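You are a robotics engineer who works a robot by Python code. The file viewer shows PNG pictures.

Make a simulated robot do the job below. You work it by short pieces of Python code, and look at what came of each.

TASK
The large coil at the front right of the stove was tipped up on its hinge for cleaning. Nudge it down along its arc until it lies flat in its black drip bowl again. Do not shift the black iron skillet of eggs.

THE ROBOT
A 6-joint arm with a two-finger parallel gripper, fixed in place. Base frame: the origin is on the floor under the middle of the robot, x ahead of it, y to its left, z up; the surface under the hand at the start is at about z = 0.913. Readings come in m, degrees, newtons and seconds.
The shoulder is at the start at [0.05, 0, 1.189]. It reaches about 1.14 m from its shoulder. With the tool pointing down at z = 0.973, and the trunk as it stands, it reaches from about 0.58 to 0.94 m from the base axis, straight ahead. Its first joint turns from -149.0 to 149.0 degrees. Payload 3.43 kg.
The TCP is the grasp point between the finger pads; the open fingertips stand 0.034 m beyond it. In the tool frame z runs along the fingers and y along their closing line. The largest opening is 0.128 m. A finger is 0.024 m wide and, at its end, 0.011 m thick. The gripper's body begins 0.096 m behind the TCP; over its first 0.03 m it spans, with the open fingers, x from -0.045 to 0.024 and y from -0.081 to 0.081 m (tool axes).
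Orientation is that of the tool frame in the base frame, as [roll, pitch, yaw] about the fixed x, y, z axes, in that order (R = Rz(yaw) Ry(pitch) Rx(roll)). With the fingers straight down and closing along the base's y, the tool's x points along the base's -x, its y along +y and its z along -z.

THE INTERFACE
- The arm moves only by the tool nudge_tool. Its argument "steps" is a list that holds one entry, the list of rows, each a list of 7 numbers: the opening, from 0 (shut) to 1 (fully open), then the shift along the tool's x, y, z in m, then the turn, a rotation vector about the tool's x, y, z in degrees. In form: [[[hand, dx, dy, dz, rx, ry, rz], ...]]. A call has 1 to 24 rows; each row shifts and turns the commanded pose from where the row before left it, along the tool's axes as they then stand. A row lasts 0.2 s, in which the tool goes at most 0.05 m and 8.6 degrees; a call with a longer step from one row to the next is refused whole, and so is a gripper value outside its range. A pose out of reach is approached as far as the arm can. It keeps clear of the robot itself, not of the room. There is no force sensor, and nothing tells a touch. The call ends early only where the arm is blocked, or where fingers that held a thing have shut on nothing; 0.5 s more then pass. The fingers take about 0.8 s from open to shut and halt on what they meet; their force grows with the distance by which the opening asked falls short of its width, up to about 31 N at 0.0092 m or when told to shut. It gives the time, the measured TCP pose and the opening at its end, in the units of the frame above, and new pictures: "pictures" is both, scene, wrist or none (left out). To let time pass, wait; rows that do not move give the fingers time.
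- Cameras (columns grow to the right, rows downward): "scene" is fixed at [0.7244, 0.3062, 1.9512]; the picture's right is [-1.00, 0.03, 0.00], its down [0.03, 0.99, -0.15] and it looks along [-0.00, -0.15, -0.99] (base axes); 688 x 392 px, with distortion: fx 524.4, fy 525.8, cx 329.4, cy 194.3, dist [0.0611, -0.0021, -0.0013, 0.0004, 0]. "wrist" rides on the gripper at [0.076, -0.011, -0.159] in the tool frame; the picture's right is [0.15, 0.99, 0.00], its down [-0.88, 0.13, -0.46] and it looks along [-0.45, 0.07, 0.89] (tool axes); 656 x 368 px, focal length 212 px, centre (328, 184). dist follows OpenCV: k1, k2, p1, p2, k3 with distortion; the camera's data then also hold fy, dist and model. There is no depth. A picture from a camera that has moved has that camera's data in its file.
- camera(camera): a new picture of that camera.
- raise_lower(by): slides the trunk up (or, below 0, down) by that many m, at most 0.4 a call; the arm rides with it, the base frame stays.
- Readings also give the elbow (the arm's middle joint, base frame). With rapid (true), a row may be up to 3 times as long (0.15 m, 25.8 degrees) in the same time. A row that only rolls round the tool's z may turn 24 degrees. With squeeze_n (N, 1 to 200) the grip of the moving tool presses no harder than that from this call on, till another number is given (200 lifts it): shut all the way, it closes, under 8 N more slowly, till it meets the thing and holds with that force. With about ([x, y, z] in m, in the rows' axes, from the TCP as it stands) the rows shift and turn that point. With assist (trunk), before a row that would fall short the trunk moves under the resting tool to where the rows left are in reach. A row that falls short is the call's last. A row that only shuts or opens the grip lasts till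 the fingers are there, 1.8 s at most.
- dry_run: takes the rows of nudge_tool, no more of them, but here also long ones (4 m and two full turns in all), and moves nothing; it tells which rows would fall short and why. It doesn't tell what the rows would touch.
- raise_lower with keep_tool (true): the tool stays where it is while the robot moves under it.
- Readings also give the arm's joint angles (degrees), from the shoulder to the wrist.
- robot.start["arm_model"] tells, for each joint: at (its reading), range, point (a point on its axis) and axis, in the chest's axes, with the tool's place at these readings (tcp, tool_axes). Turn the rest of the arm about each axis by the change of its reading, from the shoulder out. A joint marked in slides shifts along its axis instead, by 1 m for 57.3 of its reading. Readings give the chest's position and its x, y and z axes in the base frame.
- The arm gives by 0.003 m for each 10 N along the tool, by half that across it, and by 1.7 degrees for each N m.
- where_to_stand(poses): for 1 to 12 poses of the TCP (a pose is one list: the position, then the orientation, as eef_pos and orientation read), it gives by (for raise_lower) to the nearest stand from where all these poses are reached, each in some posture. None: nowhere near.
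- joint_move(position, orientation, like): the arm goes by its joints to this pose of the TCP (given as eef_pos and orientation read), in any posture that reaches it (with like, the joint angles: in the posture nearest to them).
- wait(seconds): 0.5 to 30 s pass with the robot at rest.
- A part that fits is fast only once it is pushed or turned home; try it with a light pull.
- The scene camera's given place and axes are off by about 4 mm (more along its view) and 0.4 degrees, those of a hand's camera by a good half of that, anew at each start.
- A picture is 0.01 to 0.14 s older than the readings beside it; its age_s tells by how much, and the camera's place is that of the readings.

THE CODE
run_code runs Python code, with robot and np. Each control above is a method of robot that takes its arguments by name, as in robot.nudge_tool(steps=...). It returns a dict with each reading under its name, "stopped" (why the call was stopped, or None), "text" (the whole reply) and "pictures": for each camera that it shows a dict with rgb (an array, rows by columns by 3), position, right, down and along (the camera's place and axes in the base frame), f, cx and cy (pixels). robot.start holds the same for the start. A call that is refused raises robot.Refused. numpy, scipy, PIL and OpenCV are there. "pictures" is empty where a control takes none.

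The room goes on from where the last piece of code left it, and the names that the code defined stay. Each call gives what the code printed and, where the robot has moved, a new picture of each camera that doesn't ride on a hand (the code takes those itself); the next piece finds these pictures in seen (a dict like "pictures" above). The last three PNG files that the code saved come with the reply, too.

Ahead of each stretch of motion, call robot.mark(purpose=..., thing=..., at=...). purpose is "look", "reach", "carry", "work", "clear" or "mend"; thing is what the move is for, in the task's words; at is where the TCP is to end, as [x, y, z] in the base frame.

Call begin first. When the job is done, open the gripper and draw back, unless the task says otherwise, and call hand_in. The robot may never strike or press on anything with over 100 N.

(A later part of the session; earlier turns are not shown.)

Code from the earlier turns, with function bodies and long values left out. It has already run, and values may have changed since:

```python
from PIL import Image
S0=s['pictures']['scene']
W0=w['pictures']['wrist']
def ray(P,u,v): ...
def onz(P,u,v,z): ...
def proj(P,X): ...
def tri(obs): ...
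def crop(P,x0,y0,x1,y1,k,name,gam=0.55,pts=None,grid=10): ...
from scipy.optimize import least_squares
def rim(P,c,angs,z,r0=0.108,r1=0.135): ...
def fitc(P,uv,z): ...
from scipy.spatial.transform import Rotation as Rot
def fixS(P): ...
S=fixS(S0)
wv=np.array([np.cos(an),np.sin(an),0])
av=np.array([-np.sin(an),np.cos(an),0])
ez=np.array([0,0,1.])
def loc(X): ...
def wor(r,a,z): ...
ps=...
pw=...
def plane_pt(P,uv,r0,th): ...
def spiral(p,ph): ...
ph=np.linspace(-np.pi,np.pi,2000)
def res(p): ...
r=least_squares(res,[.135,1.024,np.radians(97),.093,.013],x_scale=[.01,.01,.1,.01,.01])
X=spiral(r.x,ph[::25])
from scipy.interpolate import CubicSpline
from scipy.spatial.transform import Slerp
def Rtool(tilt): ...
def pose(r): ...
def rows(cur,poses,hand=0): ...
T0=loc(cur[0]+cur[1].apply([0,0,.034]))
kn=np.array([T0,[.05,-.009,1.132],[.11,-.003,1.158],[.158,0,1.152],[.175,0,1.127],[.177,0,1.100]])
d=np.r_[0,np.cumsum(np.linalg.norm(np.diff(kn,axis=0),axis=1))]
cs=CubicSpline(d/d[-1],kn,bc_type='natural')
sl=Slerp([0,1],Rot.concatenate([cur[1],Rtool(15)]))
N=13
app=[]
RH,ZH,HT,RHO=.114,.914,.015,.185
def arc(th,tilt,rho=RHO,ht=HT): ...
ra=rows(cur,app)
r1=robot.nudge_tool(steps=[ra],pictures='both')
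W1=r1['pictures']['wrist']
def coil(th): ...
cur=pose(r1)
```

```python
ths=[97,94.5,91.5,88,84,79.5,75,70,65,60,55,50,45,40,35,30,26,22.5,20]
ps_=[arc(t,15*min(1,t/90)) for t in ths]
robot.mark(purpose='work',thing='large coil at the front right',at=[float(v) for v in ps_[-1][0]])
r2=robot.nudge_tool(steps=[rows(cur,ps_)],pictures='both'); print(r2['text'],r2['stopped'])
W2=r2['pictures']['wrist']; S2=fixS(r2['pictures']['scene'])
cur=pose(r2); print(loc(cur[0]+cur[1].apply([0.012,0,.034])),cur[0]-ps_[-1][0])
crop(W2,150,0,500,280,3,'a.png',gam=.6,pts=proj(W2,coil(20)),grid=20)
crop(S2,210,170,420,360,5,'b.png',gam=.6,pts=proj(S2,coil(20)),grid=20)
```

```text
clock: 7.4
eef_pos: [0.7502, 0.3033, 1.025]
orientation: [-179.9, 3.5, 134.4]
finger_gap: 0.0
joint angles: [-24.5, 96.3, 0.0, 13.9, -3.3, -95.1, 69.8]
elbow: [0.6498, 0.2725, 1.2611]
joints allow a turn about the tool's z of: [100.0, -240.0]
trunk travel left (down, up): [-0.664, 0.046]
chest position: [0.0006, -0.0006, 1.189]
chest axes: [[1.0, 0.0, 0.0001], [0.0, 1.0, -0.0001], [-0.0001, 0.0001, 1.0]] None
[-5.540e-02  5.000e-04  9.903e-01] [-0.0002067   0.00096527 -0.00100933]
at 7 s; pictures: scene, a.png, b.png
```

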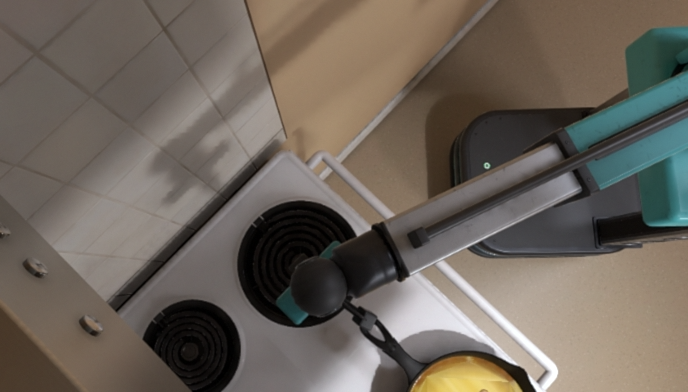

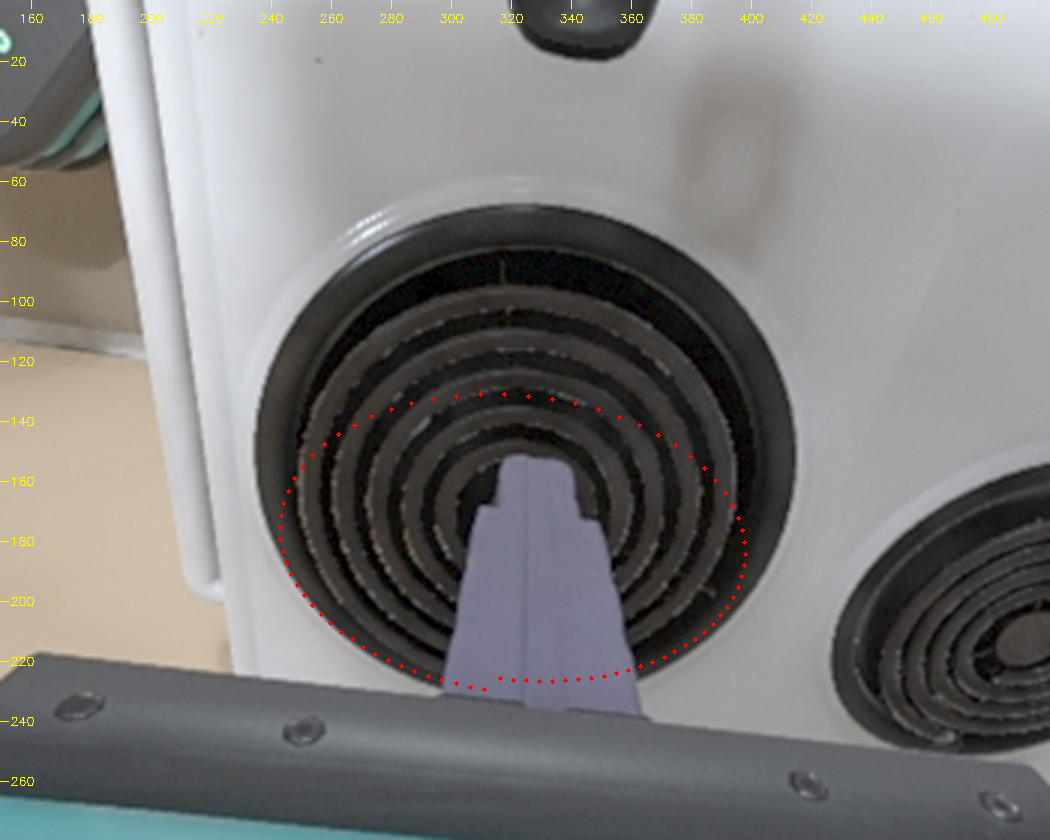

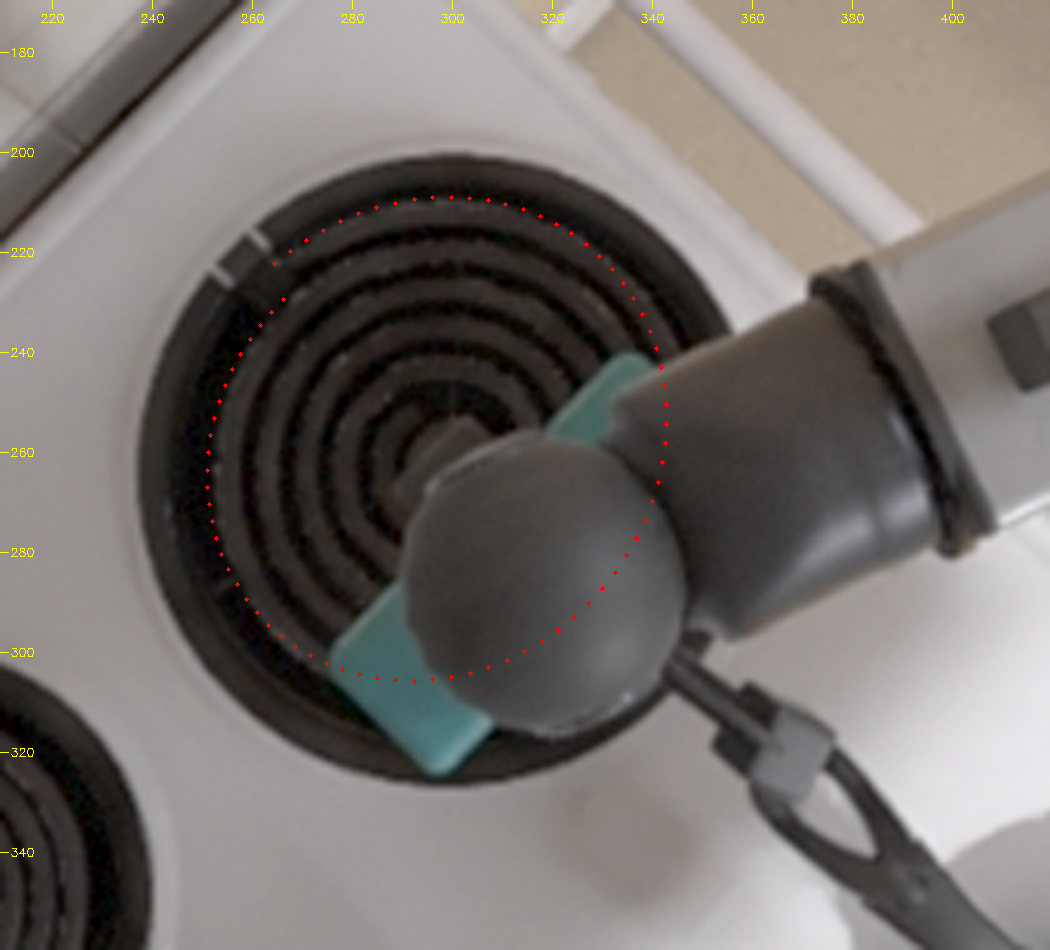

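```python
crop(W2,225,55,425,245,6,'a.png',gam=.6,pts=proj(W2,coil(0)),grid=10)
crop(W2,225,55,425,245,6,'b.png',gam=.6,pts=proj(W2,coil(3)),grid=10)
crop(S2,230,190,370,335,7,'c.png',gam=.5,pts=proj(S2,coil(0)),grid=10)
X,e=tri([(S2,189,351),(W2,492,213)]); print('small hub',loc(X),e)
```

```text
small hub [0.0339 0.2613 0.9238] [array([-0. ,  0.1]), array([-0.1,  0. ])]
at 7 s; pictures: a.png, b.png, c.png
```

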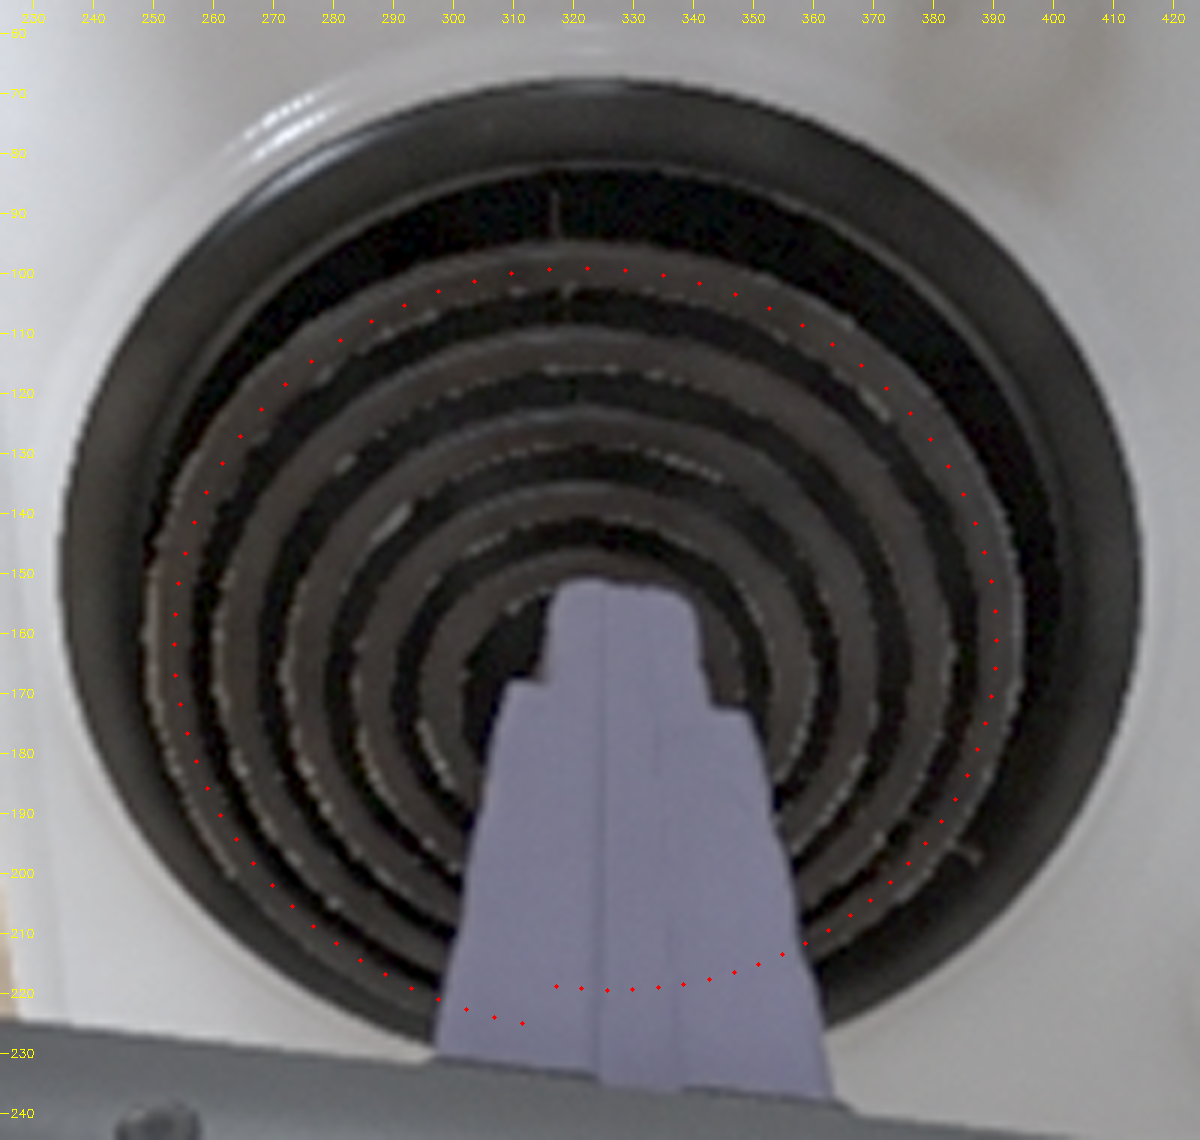

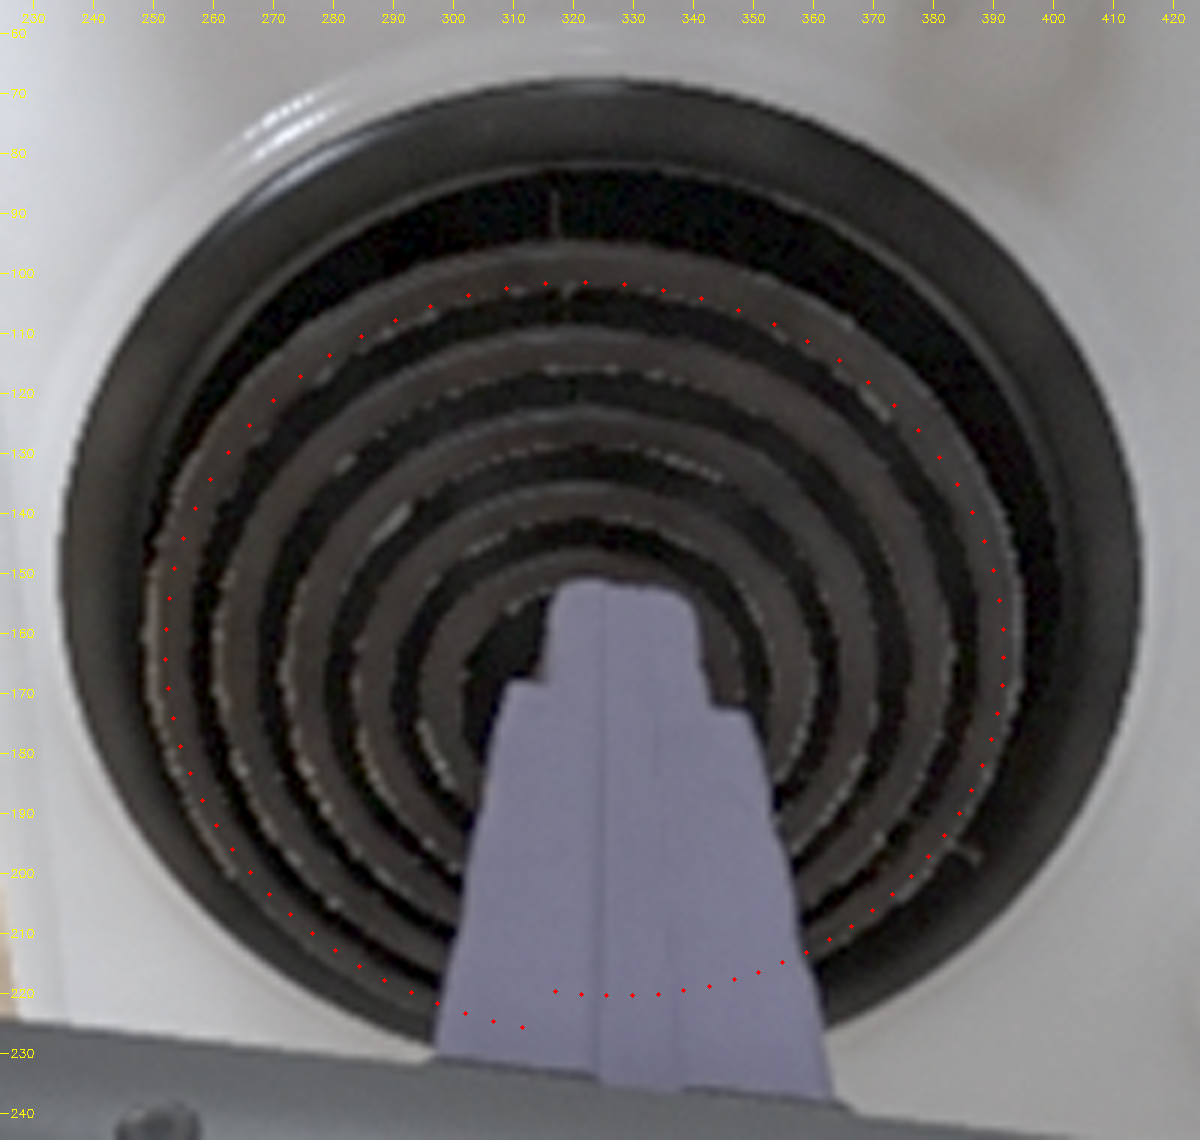

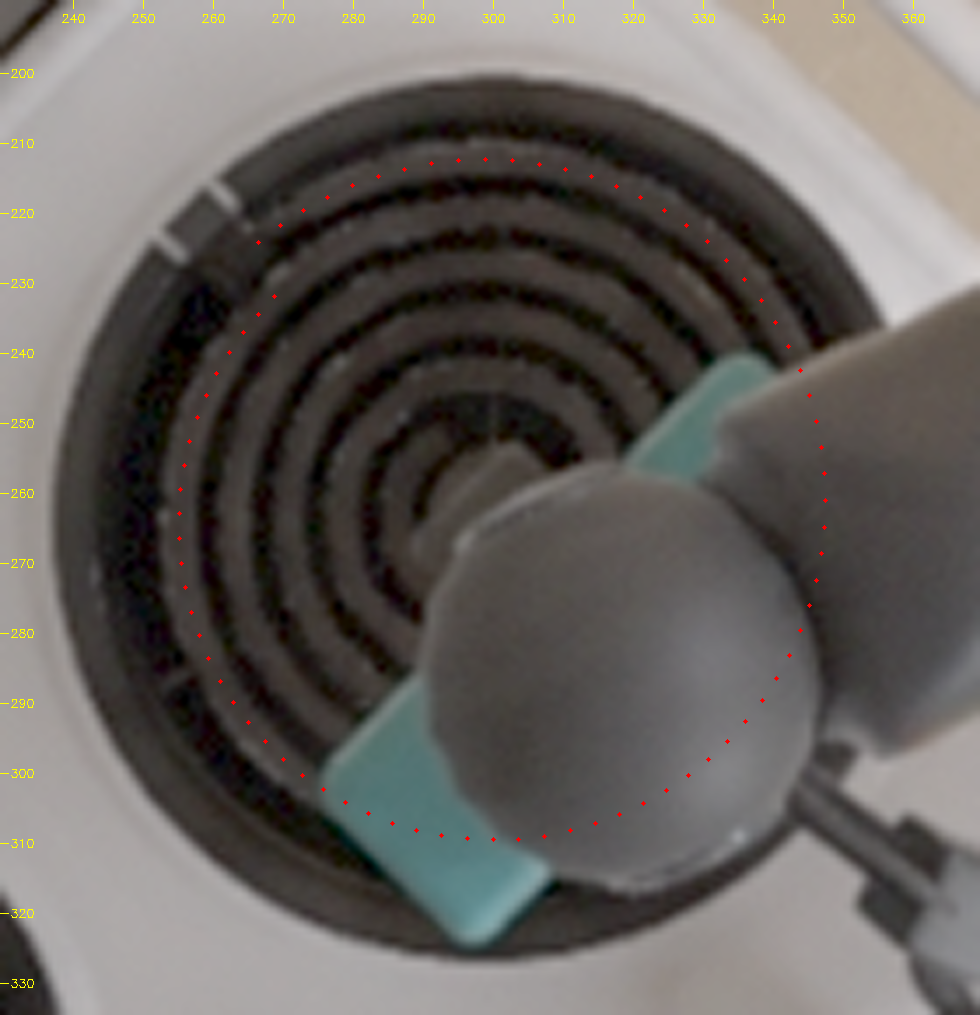

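```python
goal=cur[0]+np.array([-.03,-.012,.125])
N=6; up=[(cur[0]+(goal-cur[0])*(3*(i/N)**2-2*(i/N)**3),cur[1]) for i in range(1,N+1)]
robot.mark(purpose='clear',thing='large coil at the front right',at=[float(v) for v in goal])
r3=robot.nudge_tool(steps=[rows(cur,up,hand=1)],pictures='both'); print(r3['text'],r3['stopped'])
W3=r3['pictures']['wrist']; S3=fixS(r3['pictures']['scene'])
crop(W3,200,0,500,260,4,'a.png',gam=.6,pts=proj(W3,coil(0)),grid=20)
Image.fromarray(np.vstack([S0['rgb'][300:392,340:570],S3['rgb'][300:392,340:570]])).resize((1150,920),Image.LANCZOS).save('b.png')
```

```text
clock: 9.2
eef_pos: [0.719, 0.2913, 1.1506]
orientation: [-179.8, 3.2, 134.4]
finger_gap: 0.1279
joint angles: [-24.5, 106.0, 0.0, 13.5, -3.2, -104.9, 69.3]
elbow: [0.6243, 0.2595, 1.3697]
joints allow a turn about the tool's z of: [100.0, -30.0]
trunk travel left (down, up): [-0.664, 0.046]
chest position: [0.0007, -0.0006, 1.189]
chest axes: [[1.0, 0.0, 0.0], [0.0, 1.0, -0.0001], [0.0, 0.0001, 1.0]] None
at 9 s; pictures: scene, a.png, b.png
```

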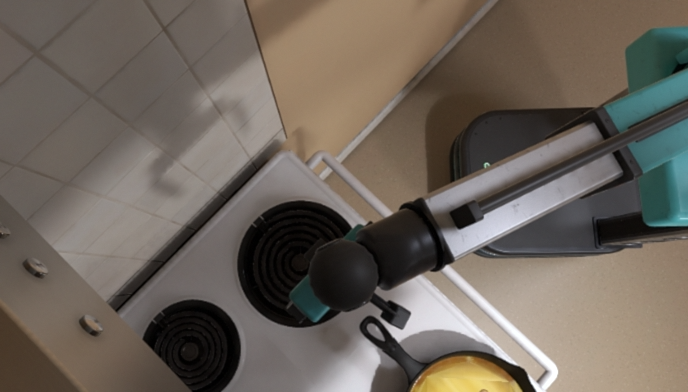

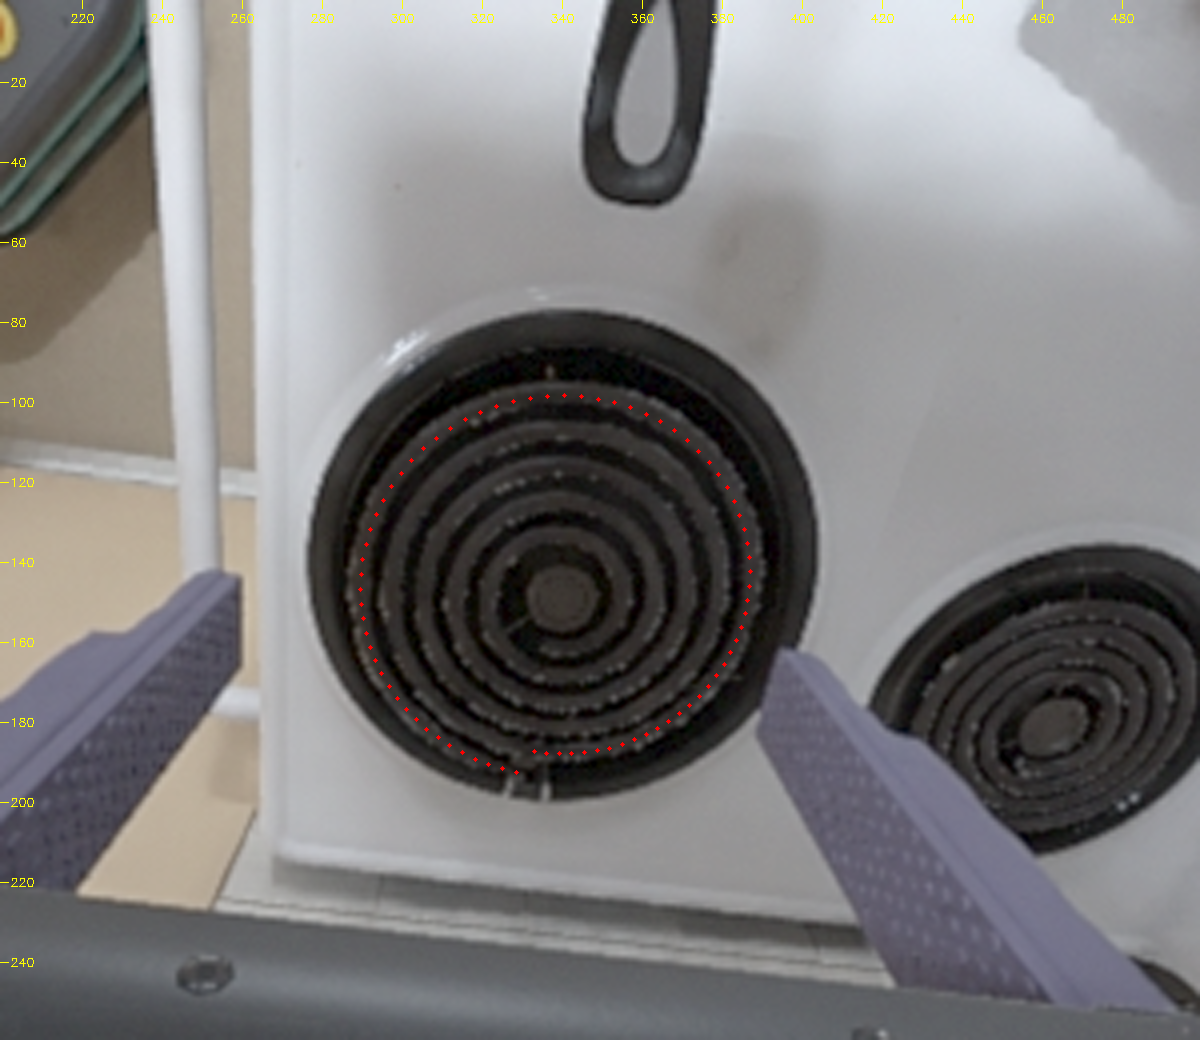

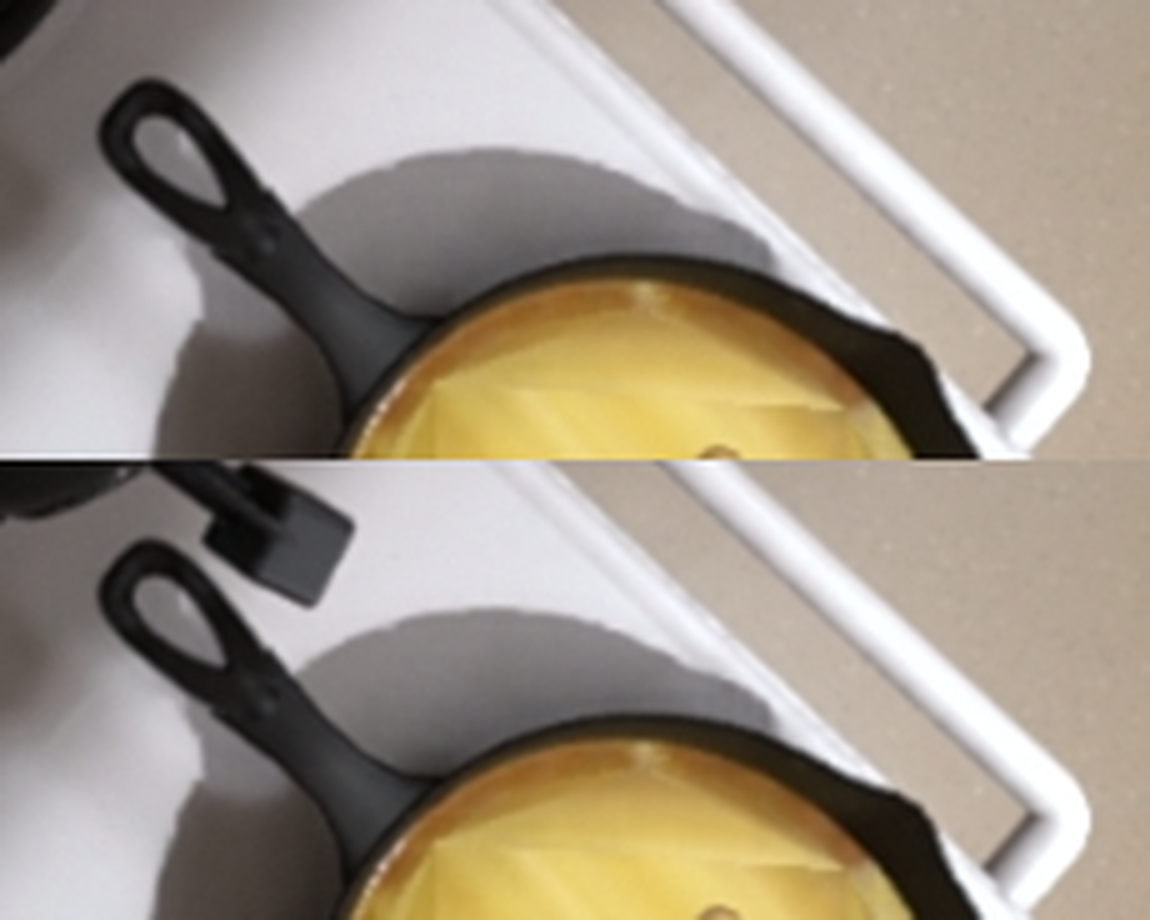

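Request:
hand_in()

```text
Handed in.
```

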